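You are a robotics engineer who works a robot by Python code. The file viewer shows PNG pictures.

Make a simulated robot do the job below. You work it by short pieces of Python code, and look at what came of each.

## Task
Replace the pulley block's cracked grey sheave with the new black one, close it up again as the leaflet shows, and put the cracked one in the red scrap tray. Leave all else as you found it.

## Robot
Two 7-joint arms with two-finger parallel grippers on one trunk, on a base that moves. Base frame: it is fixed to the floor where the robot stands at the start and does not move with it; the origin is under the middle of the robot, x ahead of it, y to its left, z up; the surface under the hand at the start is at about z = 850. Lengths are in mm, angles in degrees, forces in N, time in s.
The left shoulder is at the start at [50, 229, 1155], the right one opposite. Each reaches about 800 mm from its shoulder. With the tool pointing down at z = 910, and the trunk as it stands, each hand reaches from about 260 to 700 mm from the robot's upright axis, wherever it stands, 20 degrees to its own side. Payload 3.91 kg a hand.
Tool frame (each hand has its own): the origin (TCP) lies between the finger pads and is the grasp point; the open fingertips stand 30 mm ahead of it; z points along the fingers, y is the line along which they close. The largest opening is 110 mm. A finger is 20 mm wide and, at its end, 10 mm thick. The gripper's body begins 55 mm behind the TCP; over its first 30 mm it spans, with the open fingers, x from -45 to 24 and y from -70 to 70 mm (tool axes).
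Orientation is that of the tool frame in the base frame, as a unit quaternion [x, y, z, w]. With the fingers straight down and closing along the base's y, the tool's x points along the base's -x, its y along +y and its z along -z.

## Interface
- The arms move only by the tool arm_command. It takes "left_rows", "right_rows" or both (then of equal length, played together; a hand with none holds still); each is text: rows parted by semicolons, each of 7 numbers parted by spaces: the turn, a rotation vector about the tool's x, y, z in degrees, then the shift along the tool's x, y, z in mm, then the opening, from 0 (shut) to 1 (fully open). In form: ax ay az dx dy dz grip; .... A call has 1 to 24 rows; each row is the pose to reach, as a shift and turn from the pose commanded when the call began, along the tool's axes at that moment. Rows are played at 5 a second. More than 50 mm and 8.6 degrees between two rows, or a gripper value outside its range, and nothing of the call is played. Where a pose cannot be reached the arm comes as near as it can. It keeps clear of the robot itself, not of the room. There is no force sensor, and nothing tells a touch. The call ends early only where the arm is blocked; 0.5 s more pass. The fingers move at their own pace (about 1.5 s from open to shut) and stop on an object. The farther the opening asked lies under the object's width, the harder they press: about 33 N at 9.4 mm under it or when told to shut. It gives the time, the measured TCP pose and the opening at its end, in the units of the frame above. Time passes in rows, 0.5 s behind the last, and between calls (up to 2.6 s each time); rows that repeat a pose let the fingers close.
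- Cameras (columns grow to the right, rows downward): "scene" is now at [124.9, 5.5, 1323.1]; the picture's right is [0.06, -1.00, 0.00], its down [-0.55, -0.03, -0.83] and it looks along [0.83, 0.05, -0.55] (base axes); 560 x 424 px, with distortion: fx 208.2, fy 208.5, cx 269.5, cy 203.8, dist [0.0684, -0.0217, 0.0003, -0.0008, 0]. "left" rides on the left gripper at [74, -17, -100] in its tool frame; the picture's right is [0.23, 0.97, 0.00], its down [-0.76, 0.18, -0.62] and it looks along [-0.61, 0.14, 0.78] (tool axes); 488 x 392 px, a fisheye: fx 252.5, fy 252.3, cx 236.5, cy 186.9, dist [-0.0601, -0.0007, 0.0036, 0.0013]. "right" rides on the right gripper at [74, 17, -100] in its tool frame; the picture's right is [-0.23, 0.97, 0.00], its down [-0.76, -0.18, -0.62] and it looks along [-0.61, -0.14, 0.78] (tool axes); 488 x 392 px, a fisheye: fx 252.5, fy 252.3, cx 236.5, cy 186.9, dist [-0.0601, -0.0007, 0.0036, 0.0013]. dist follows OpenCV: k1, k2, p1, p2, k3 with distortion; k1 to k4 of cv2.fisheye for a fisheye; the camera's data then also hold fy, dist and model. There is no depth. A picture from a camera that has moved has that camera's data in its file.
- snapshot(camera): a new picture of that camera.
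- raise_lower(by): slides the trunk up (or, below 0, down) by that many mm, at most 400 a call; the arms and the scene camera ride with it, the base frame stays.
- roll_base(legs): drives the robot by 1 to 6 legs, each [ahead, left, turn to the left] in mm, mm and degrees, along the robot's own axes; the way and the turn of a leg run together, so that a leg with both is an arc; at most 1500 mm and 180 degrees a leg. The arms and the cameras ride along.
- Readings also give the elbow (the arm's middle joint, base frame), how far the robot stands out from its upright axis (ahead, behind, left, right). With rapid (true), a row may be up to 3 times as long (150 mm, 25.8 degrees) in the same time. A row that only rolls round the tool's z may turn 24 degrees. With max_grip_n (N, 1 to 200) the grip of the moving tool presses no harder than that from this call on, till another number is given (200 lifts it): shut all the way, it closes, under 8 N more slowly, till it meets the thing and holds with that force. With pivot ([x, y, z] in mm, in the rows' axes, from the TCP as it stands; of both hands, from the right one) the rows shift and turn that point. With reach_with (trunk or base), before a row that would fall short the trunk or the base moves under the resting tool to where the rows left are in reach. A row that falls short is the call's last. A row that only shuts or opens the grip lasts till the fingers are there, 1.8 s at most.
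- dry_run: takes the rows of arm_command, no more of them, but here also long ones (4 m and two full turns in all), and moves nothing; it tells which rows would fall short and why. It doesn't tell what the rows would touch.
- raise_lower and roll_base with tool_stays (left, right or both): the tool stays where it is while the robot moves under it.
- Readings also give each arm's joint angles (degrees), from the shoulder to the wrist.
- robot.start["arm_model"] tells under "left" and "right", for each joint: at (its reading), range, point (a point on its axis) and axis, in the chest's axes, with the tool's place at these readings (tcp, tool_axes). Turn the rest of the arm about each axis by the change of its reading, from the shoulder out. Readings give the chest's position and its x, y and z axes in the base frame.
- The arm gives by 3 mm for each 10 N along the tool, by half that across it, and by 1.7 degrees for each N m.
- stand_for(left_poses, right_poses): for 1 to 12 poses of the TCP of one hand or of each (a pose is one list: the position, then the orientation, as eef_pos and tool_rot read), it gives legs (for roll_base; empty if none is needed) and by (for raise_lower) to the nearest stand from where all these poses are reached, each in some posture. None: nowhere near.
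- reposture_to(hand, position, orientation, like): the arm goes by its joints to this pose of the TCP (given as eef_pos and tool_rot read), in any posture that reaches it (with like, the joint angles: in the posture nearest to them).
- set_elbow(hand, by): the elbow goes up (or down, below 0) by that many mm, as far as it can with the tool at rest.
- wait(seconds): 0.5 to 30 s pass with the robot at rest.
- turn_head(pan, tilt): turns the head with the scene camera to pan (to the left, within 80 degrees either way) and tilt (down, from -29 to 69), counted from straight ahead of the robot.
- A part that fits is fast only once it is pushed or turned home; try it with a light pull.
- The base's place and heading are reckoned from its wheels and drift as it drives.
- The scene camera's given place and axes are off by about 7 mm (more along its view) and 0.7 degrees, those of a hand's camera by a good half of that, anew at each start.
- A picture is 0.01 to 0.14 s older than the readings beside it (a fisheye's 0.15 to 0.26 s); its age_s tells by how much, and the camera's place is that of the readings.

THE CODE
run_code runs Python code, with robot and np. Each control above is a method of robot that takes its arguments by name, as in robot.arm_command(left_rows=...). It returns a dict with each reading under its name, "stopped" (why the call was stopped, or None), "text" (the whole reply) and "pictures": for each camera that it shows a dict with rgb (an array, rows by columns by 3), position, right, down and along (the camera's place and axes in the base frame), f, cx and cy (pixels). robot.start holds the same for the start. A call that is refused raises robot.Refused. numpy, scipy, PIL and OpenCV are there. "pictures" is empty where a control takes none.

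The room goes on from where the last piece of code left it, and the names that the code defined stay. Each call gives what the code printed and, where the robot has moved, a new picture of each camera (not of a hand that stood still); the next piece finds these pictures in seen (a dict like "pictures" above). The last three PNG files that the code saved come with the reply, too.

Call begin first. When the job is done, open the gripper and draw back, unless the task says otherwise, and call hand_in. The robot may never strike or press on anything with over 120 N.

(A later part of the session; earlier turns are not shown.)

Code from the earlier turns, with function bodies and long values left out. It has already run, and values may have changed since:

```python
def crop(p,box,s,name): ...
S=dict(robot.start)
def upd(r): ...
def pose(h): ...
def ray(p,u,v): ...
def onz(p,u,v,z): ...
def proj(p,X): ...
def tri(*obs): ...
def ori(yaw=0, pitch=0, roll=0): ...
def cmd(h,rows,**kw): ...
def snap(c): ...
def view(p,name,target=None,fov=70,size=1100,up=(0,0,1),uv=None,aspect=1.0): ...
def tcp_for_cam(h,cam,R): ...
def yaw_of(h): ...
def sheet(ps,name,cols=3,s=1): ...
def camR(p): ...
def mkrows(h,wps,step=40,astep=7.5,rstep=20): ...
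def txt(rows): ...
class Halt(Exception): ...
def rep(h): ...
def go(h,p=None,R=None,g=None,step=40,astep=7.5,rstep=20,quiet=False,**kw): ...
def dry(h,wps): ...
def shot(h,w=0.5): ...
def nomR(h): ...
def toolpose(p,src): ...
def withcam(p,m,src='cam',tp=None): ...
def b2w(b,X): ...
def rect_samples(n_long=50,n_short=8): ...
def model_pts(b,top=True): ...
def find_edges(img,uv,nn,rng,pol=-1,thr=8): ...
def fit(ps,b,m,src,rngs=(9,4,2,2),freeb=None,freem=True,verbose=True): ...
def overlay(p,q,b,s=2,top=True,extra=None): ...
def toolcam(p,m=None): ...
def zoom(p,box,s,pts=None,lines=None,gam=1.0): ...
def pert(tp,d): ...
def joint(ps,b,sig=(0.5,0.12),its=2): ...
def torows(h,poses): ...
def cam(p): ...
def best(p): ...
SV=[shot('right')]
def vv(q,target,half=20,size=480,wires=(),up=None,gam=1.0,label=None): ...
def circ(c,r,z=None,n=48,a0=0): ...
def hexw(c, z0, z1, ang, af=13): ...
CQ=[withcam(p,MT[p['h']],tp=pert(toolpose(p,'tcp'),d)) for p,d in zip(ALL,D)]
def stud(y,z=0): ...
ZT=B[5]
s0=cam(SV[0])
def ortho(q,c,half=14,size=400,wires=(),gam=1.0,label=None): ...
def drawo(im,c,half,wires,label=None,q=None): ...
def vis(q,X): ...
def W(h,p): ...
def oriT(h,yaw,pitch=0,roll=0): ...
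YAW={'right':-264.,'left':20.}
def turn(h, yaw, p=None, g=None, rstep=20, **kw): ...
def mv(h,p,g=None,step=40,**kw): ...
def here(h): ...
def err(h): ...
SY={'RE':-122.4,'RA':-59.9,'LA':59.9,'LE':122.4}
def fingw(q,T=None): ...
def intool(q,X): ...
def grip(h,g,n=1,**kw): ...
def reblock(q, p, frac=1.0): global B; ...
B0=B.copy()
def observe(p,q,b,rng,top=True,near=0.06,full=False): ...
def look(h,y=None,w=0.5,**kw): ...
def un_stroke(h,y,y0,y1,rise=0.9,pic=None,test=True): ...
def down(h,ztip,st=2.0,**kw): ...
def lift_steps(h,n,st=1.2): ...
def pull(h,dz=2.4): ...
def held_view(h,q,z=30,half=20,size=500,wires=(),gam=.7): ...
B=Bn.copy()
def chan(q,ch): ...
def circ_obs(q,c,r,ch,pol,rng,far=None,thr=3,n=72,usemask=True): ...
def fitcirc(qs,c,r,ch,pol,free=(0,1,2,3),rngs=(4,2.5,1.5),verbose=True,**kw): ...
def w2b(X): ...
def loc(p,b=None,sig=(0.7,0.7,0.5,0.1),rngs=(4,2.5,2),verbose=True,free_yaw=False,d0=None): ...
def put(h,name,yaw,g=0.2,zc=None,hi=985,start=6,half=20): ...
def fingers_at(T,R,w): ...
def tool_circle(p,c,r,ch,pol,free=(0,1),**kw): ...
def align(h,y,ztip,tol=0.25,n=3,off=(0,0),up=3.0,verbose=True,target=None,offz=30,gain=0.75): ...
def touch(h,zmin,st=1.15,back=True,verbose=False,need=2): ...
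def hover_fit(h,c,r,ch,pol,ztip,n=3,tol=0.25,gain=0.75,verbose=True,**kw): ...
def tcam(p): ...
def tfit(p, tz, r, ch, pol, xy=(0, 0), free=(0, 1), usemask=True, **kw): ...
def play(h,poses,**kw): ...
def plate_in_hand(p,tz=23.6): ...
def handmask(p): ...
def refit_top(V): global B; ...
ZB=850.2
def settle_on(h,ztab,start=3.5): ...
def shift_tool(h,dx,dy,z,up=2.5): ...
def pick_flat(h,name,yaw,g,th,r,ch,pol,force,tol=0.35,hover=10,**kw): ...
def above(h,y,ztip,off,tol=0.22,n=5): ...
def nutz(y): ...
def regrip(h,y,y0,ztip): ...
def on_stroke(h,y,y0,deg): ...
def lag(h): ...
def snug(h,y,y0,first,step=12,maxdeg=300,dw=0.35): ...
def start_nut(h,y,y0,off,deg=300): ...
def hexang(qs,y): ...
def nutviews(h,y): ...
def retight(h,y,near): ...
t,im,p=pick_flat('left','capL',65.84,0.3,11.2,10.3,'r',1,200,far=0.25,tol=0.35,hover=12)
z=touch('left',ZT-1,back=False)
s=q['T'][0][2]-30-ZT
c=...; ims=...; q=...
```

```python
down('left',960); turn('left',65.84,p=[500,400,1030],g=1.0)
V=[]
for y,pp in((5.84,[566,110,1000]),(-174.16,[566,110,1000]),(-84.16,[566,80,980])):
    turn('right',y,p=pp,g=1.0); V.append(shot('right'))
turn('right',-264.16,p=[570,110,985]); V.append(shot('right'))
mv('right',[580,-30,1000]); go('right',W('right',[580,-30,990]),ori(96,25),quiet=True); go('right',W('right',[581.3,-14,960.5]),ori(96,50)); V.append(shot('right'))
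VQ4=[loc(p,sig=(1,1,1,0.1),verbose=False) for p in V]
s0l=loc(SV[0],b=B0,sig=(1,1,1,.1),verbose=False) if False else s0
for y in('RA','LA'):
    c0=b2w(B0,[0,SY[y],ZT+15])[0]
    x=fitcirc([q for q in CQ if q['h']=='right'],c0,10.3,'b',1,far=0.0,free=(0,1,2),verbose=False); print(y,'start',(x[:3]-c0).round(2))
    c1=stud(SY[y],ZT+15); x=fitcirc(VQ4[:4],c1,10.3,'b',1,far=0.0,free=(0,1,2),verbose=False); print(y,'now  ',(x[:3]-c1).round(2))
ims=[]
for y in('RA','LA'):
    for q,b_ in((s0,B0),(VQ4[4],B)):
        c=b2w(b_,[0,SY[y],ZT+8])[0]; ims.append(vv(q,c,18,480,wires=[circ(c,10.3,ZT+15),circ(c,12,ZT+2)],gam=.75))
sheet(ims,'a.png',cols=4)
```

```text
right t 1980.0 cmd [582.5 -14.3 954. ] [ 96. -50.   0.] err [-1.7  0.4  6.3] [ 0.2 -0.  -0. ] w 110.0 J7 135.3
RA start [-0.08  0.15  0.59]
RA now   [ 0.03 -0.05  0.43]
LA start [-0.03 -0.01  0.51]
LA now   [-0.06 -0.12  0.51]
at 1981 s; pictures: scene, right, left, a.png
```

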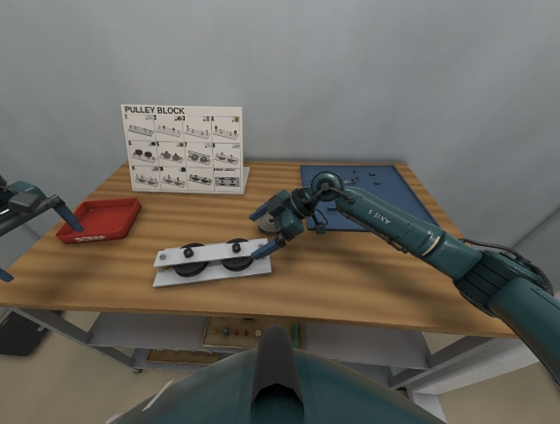

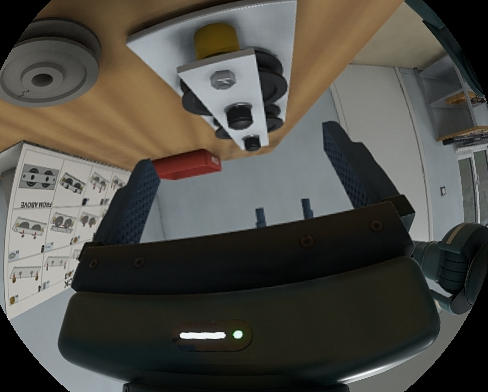

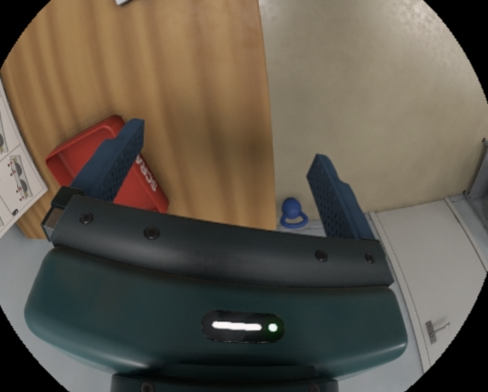

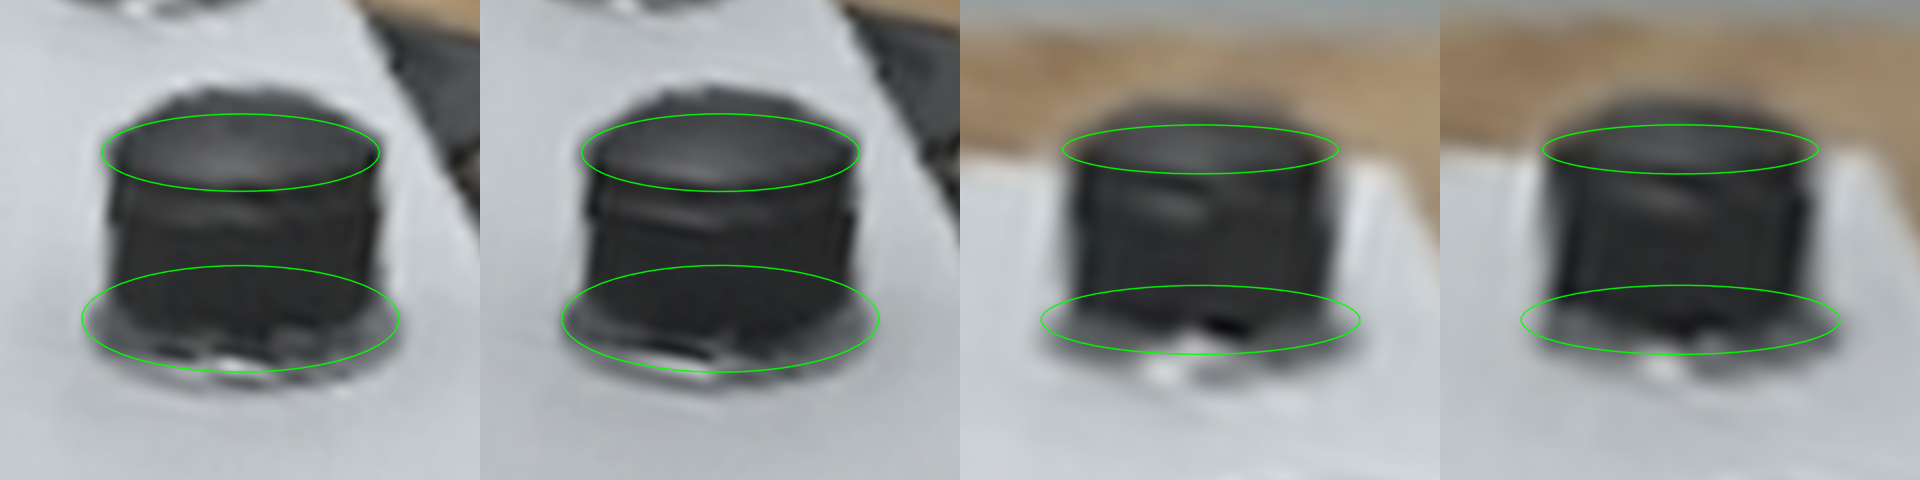

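```python
go('right',W('right',[580,-60,1010]),ori(96,0),quiet=True); YAW['right']=-264
turn('right',-84.16,p=[520,-330,1050],g=1.0)
turn('left',35.84,p=stud(SY['LA'],990),g=0); down('left',ZT+25,8)
p,q=align('left','LA',ZT+25,n=2)
z=touch('left',ZT+13,back=False); print(None if z is None else z-ZT)
p,q=look('left','LA',sig=(1,1,3,.1))
down('left',here('left')[2]-30-3,1.5); p,q=look('left','LA',sig=(1,1,3,.1))
down('left',ZT+30,3); down('left',970); grip('left',1.0)
TV=[]
turn('left',95.84,p=[640,420,1010]); TV.append(cam(shot('left')))
turn('left',185.84,p=[650,450,1010]); TV.append(cam(shot('left')))
sheet([ortho(q,[700,460,890],150,900) for q in TV],'a.png',cols=2)
```

```text
align e [-1.62  0.12] tipz 25.85 (cmd 25.00) rms 0.24 sd [0.13 0.22 0.18] yaw err -0.26
  align e [-0.08 -0.36] tipz 25.76 (cmd 25.00) rms 0.25 sd [0.13 0.22 0.18] yaw err -0.26
16.95000000000016
loc n 157 rms 0.20 true-cmd [1.67 0.15 3.94] [-0.04  0.06 -0.3 ] sd [0.12 0.21 0.17]
   stud in tool [ 0.14 -0.19 48.59]
loc n 156 rms 0.23 true-cmd [1.66 0.01 6.95] [-0.   -0.05 -0.29] sd [0.12 0.21 0.17]
   stud in tool [ 0.14 -0.06 48.6 ]
at 2013 s; pictures: scene, right, left, a.png
```

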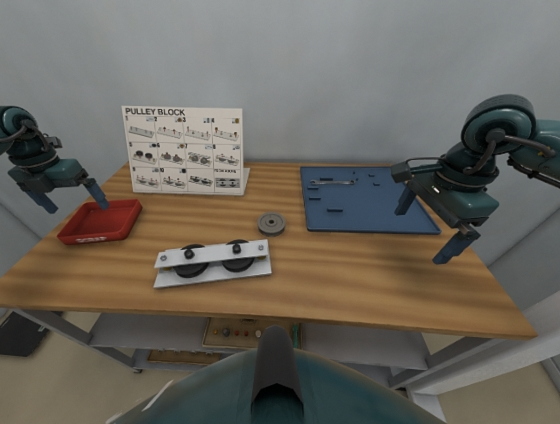

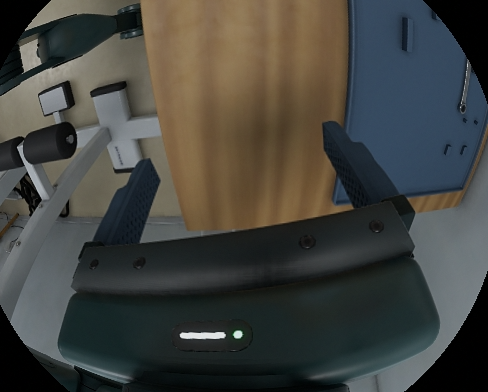

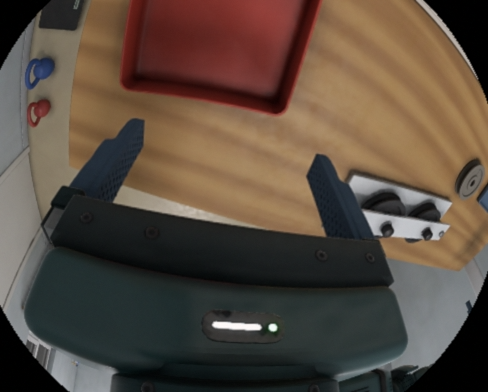

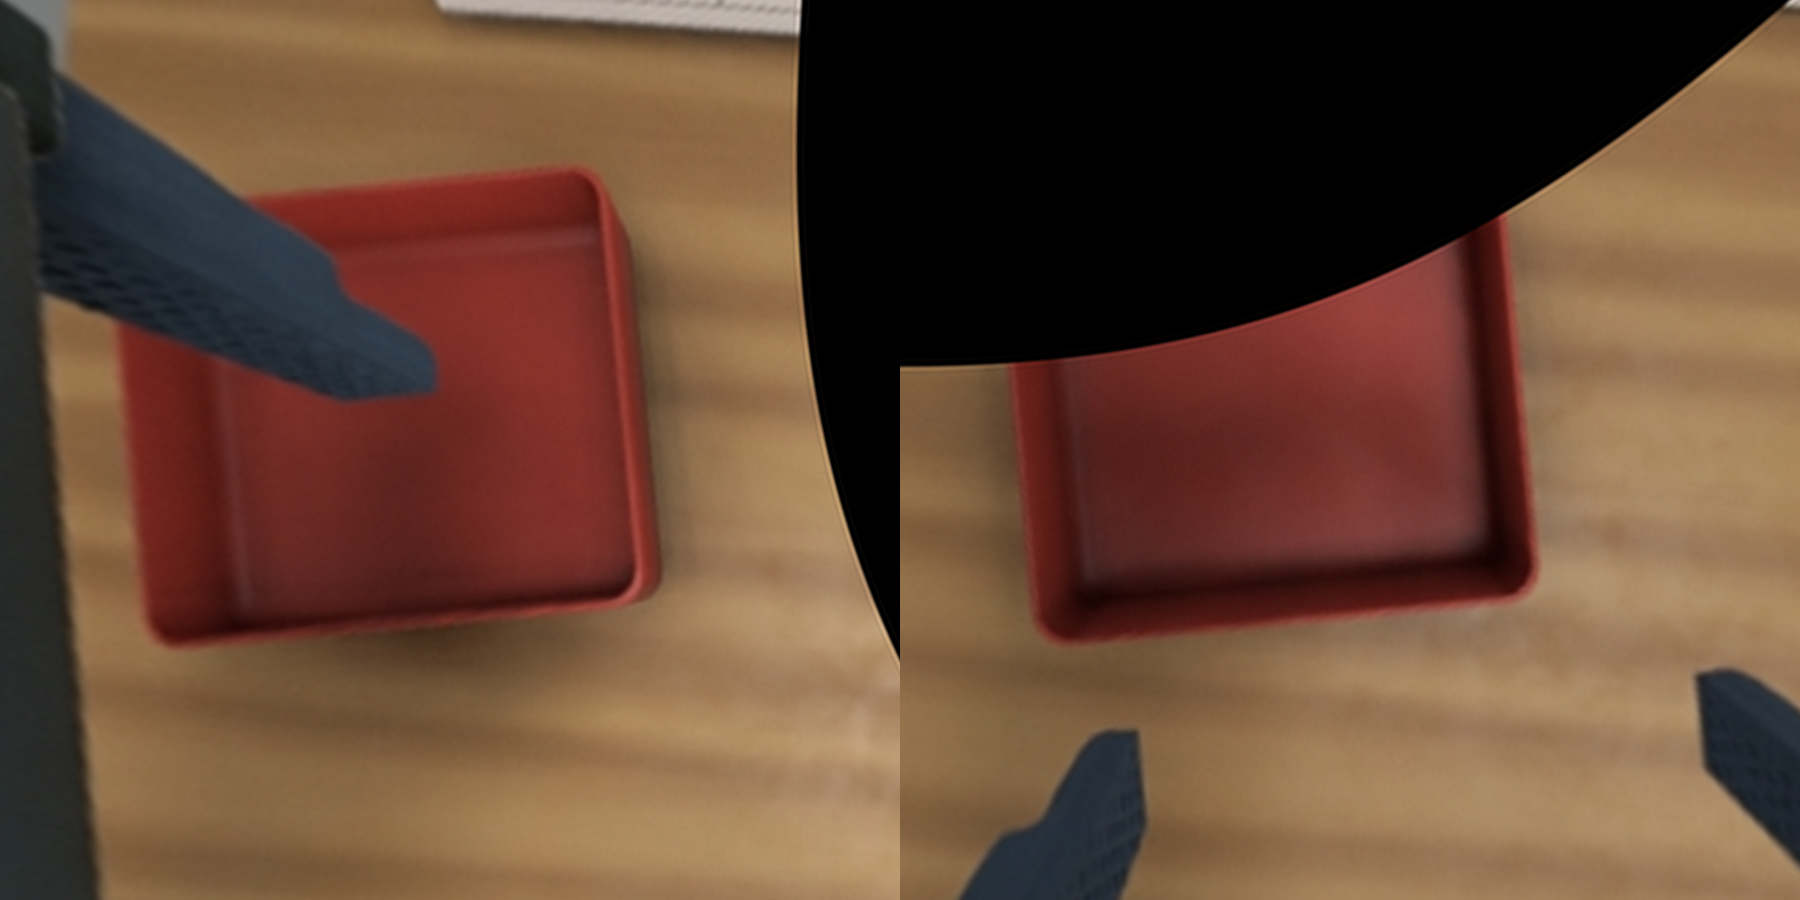

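```python
print(S['chest position'])
dry('left',[(W('left',[699,478,960]),oriT('left',185.5)),(W('left',[699,478,882]),None)])
dry('left',[(W('left',[660,200,1010]),oriT('left',185.84)),(W('left',[699,-40,960]),None),(W('left',[699,-40,880]),None)])
```

```text
[129.8, -40.8, 1195.4]
every row is in reach
every row is in reach
at 2013 s; pictures: scene
```

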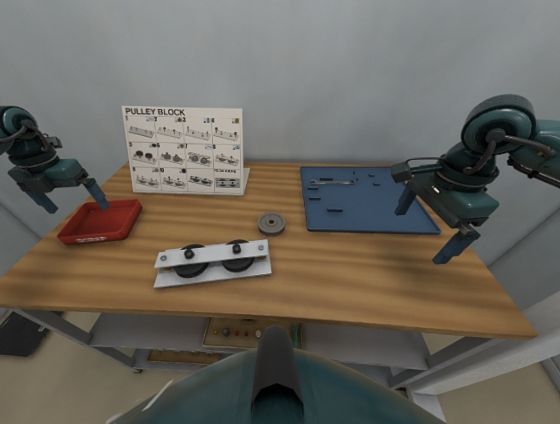

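```python
mv('left',[660,200,1010]); mv('left',[699,-40,1000]); down('left',900,15)
p,q,x=hover_fit('left',[699,-40,870.2],44.8,'rb',1,900,n=2,tol=1.0,far=0.1)
ims=[vv(q,x[:3],65,500,wires=[circ(x,44.8)])]
down('left',ZB+1.5,4); print(err('left'))
print(grip('left',0),grip('left',0))
down('left',ZB+12,2); down('left',960,15); p=shot('left'); ims+=[held_view('left',cam(p),z=15,half=65)]; print(S['left_grip_width'])
sheet(ims,'a.png',cols=2)
```

```text
hover e [-1.95 -0.31] at [699.62 -38.91] tool z 902.4
  hover e [ 1.15 -0.12] at [700.12 -38.9 ] tool z 901.0
[1.55 0.61 0.4 ]
89.3 89.2
89.2
at 2028 s; pictures: scene, left, a.png
```

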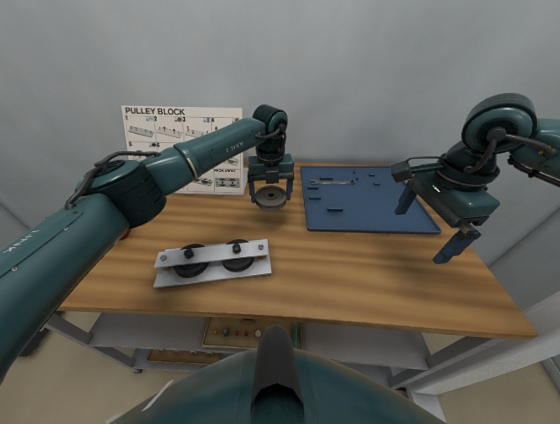

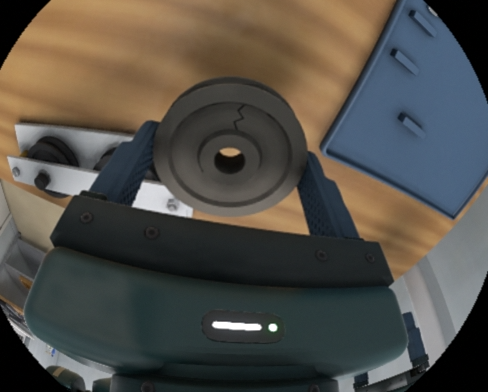

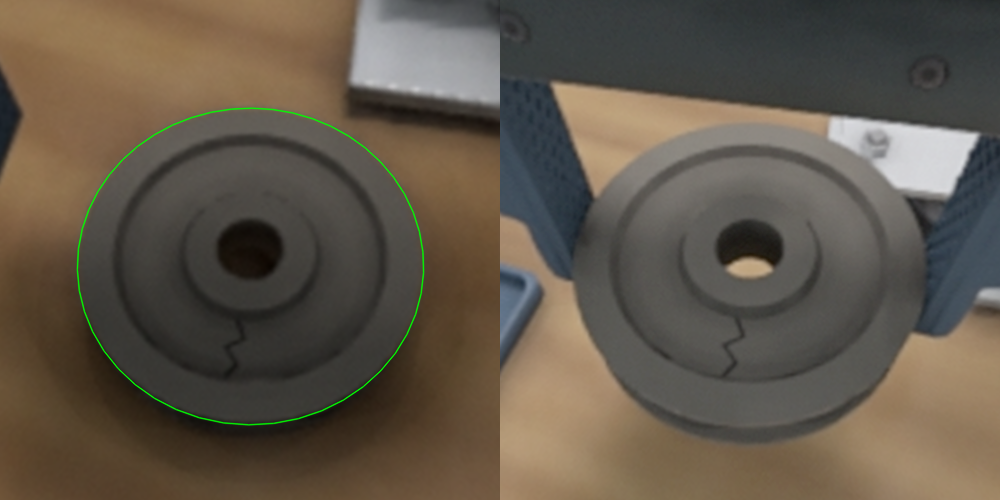

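```python
mv('left',[660,200,995],step=25); mv('left',[701,481,985],step=25); down('left',900,10); rep('left')
p=shot('left'); q=cam(p); T,R=best(p)
sheet([ortho(q,[710,480,890],120,800,wires=[circ([T[0],T[1],890],45)]+[(w_[0]-[0,0,w_[0][0,2]-890],w_[1]) for w_ in fingers_at(T,R,104)])],'a.png',cols=1)
```

```text
left t 2034.5 cmd [701.  482.2 925.7] [-174.2    0.2   -0.1] err [2.7 0.  3.4] [-0.   0.4 -0.1] w 89.2 J7 -11.6
at 2035 s; pictures: scene, left, a.png
```

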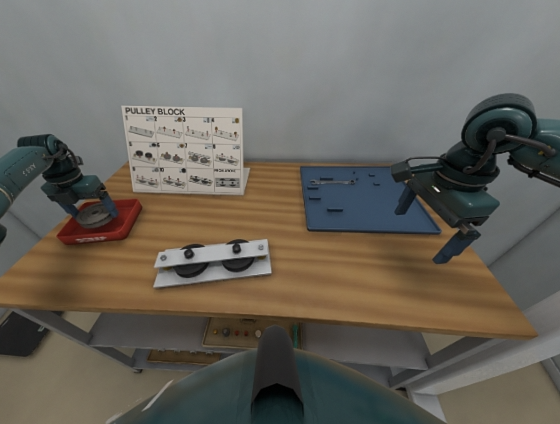

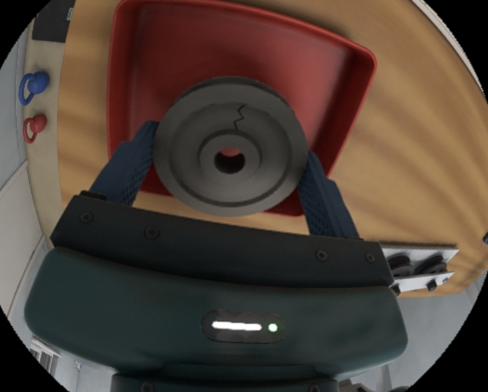

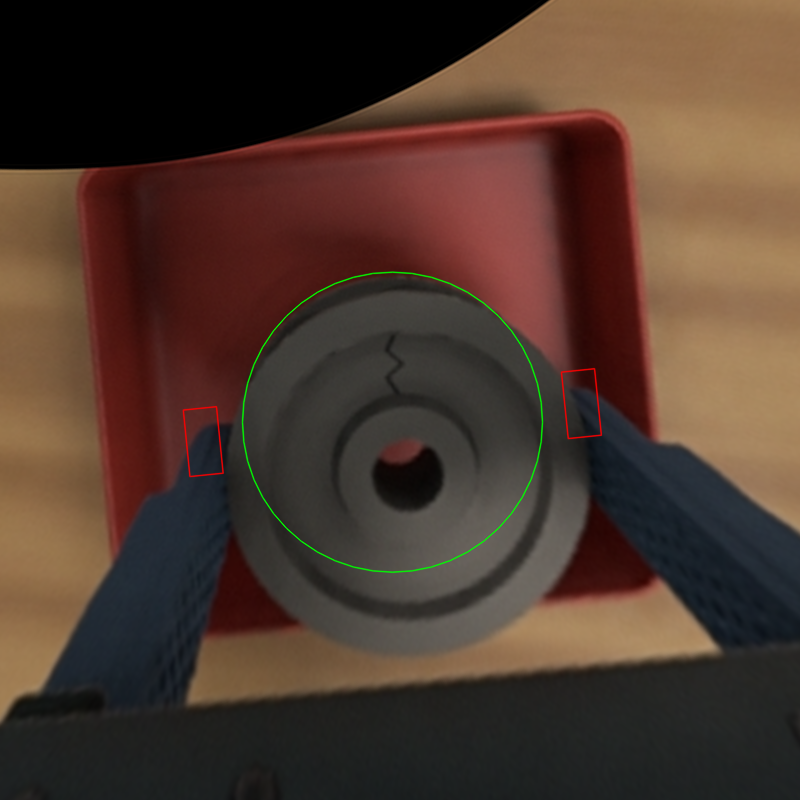

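```python
mv('left',[701,486,926],step=3); down('left',860,5)
z=touch('left',847,verbose=True); print(z)
if z is not None:
    grip('left',0.89); p=shot('left'); down('left',900,4); down('left',975,15); grip('left',1.0)
    mv('left',[660,450,1030]); q=cam(shot('left'))
    sheet([ortho(q,[705,480,890],130,800)],'a.png',cols=1)
```

```text
858.8 [ 0.8 -0.1 -2.1]
857.7 [-1.2  0.2 -1. ]
856.6 [0. 0. 0.]
855.4 [ 1.   0.  -0.5]
854.3 [-1.7 -0.2 -1.4]
853.1 [-0.1  0.1  0. ]
852.0 [ 0.  -0.2  0. ]
854.2500000000001
at 2050 s; pictures: scene, left, a.png
```

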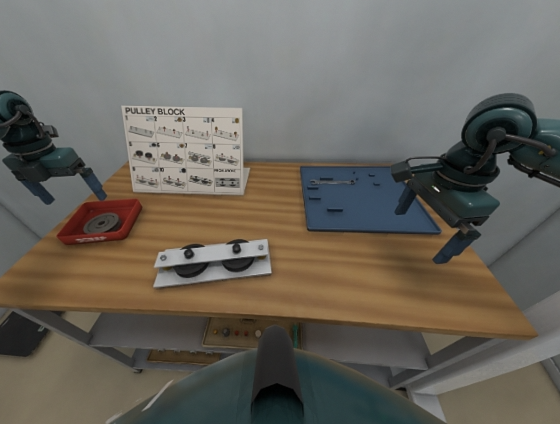

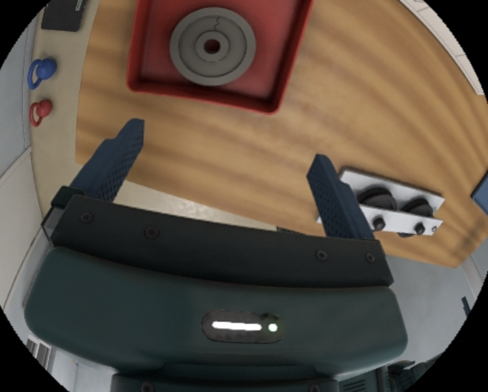

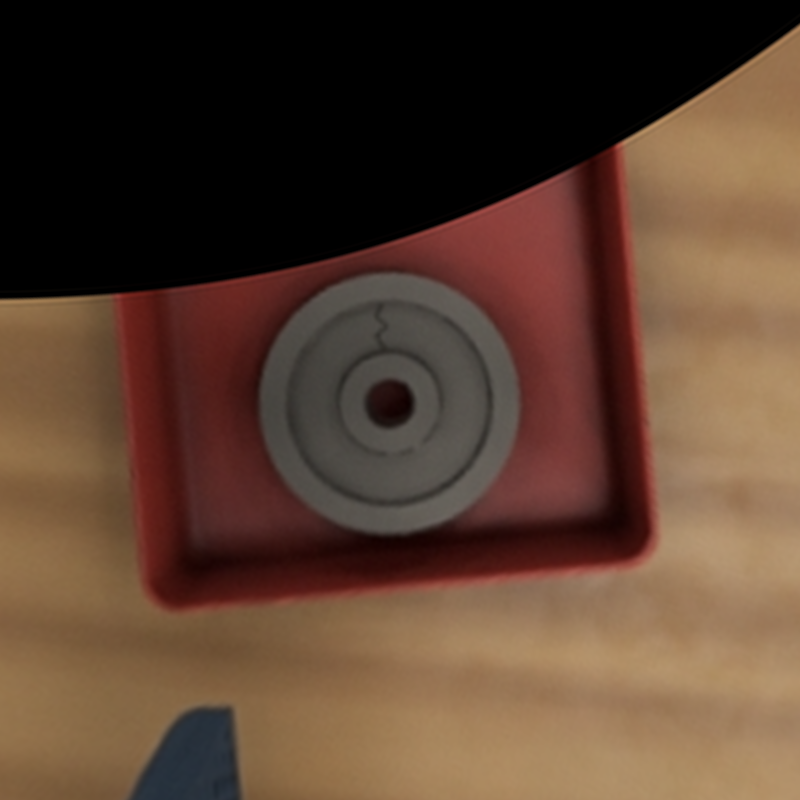

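```python
turn('left',5.84,p=[580,110,1020],g=1.0); p,q=look('left',sig=(1,1,1,.1),free_yaw=True)
view(q,'a.png',target=(565,110,880),fov=85,size=1400,aspect=0.55,up=(1,0,0))
turn('left',5.84,p=[480,330,1090]); turn('right',-10,p=[470,-300,1090],g=1.0)
upd(robot.wait(seconds=2)); sc=snap('scene'); crop(sc,(40,90,460,320),4,'b.png')
print(S['left_grip_width'],S['right_grip_width'])
```

```text
loc n 273 rms 0.22 true-cmd [-0.8  -0.06  3.34] [ 0.02 -0.16 -0.31] sd [0.22 0.29 0.16]
110.1 110.0
at 2062 s; pictures: scene, right, left, a.png, b.png
```

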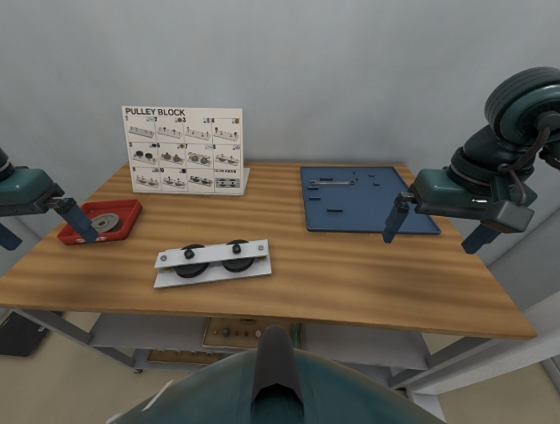

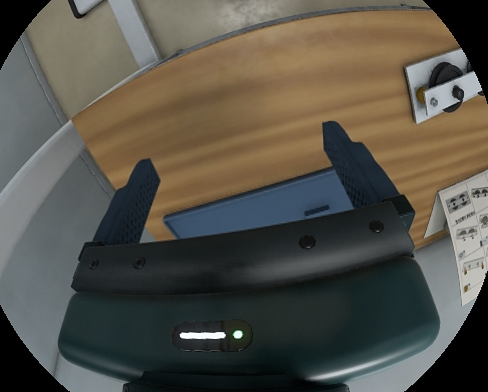

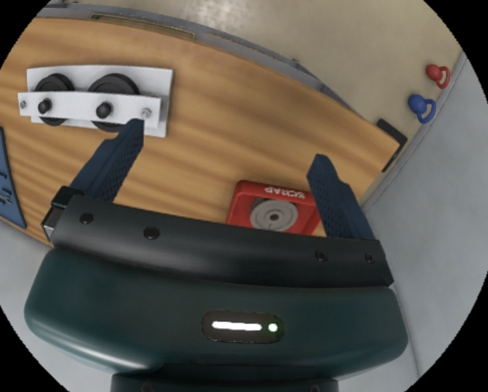

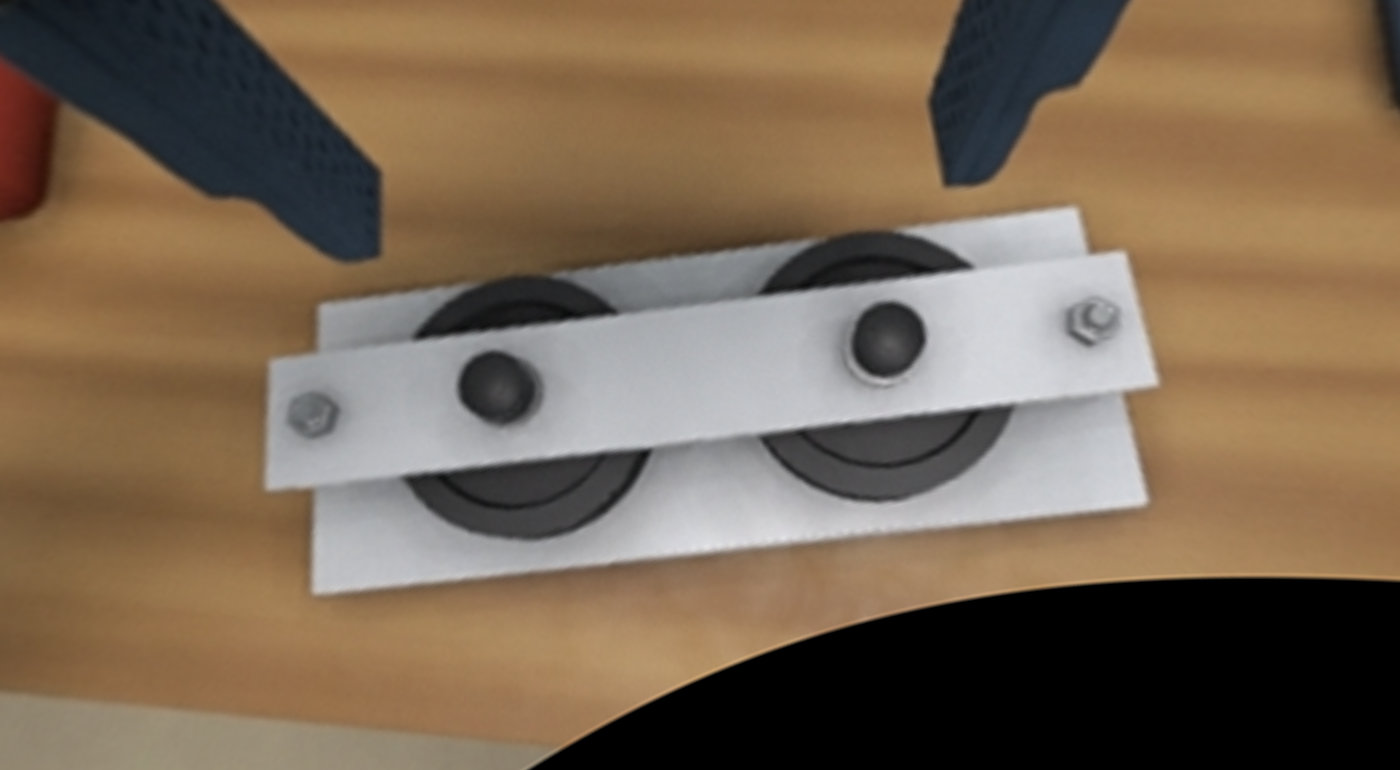

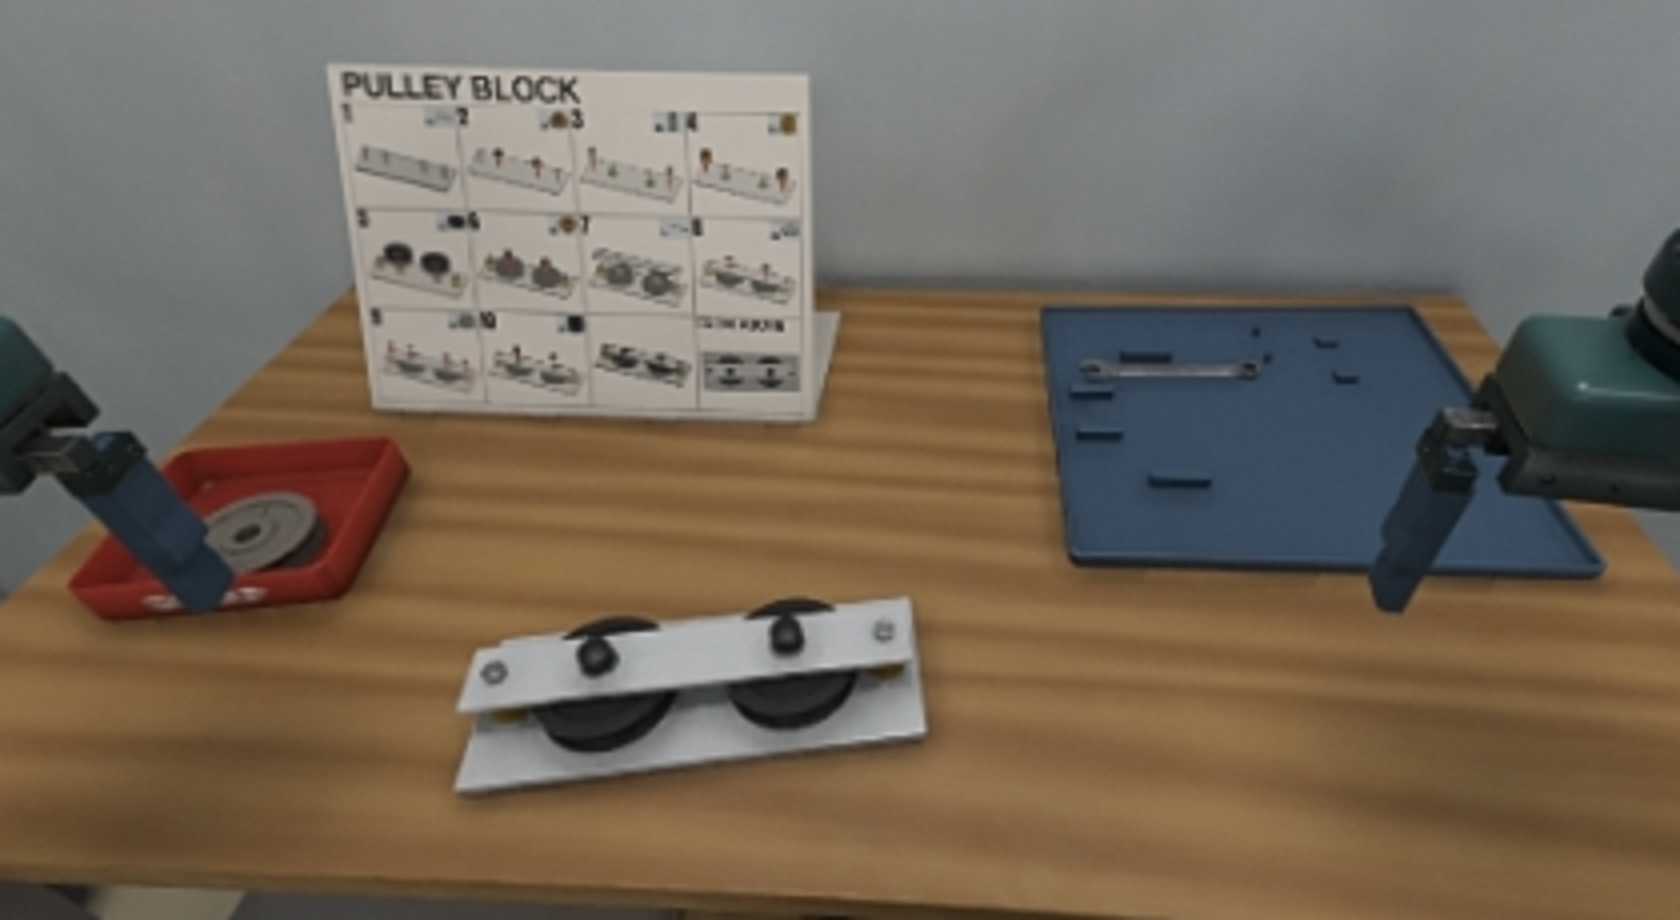

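Request:
hand_in()

```text
Handed in.
```

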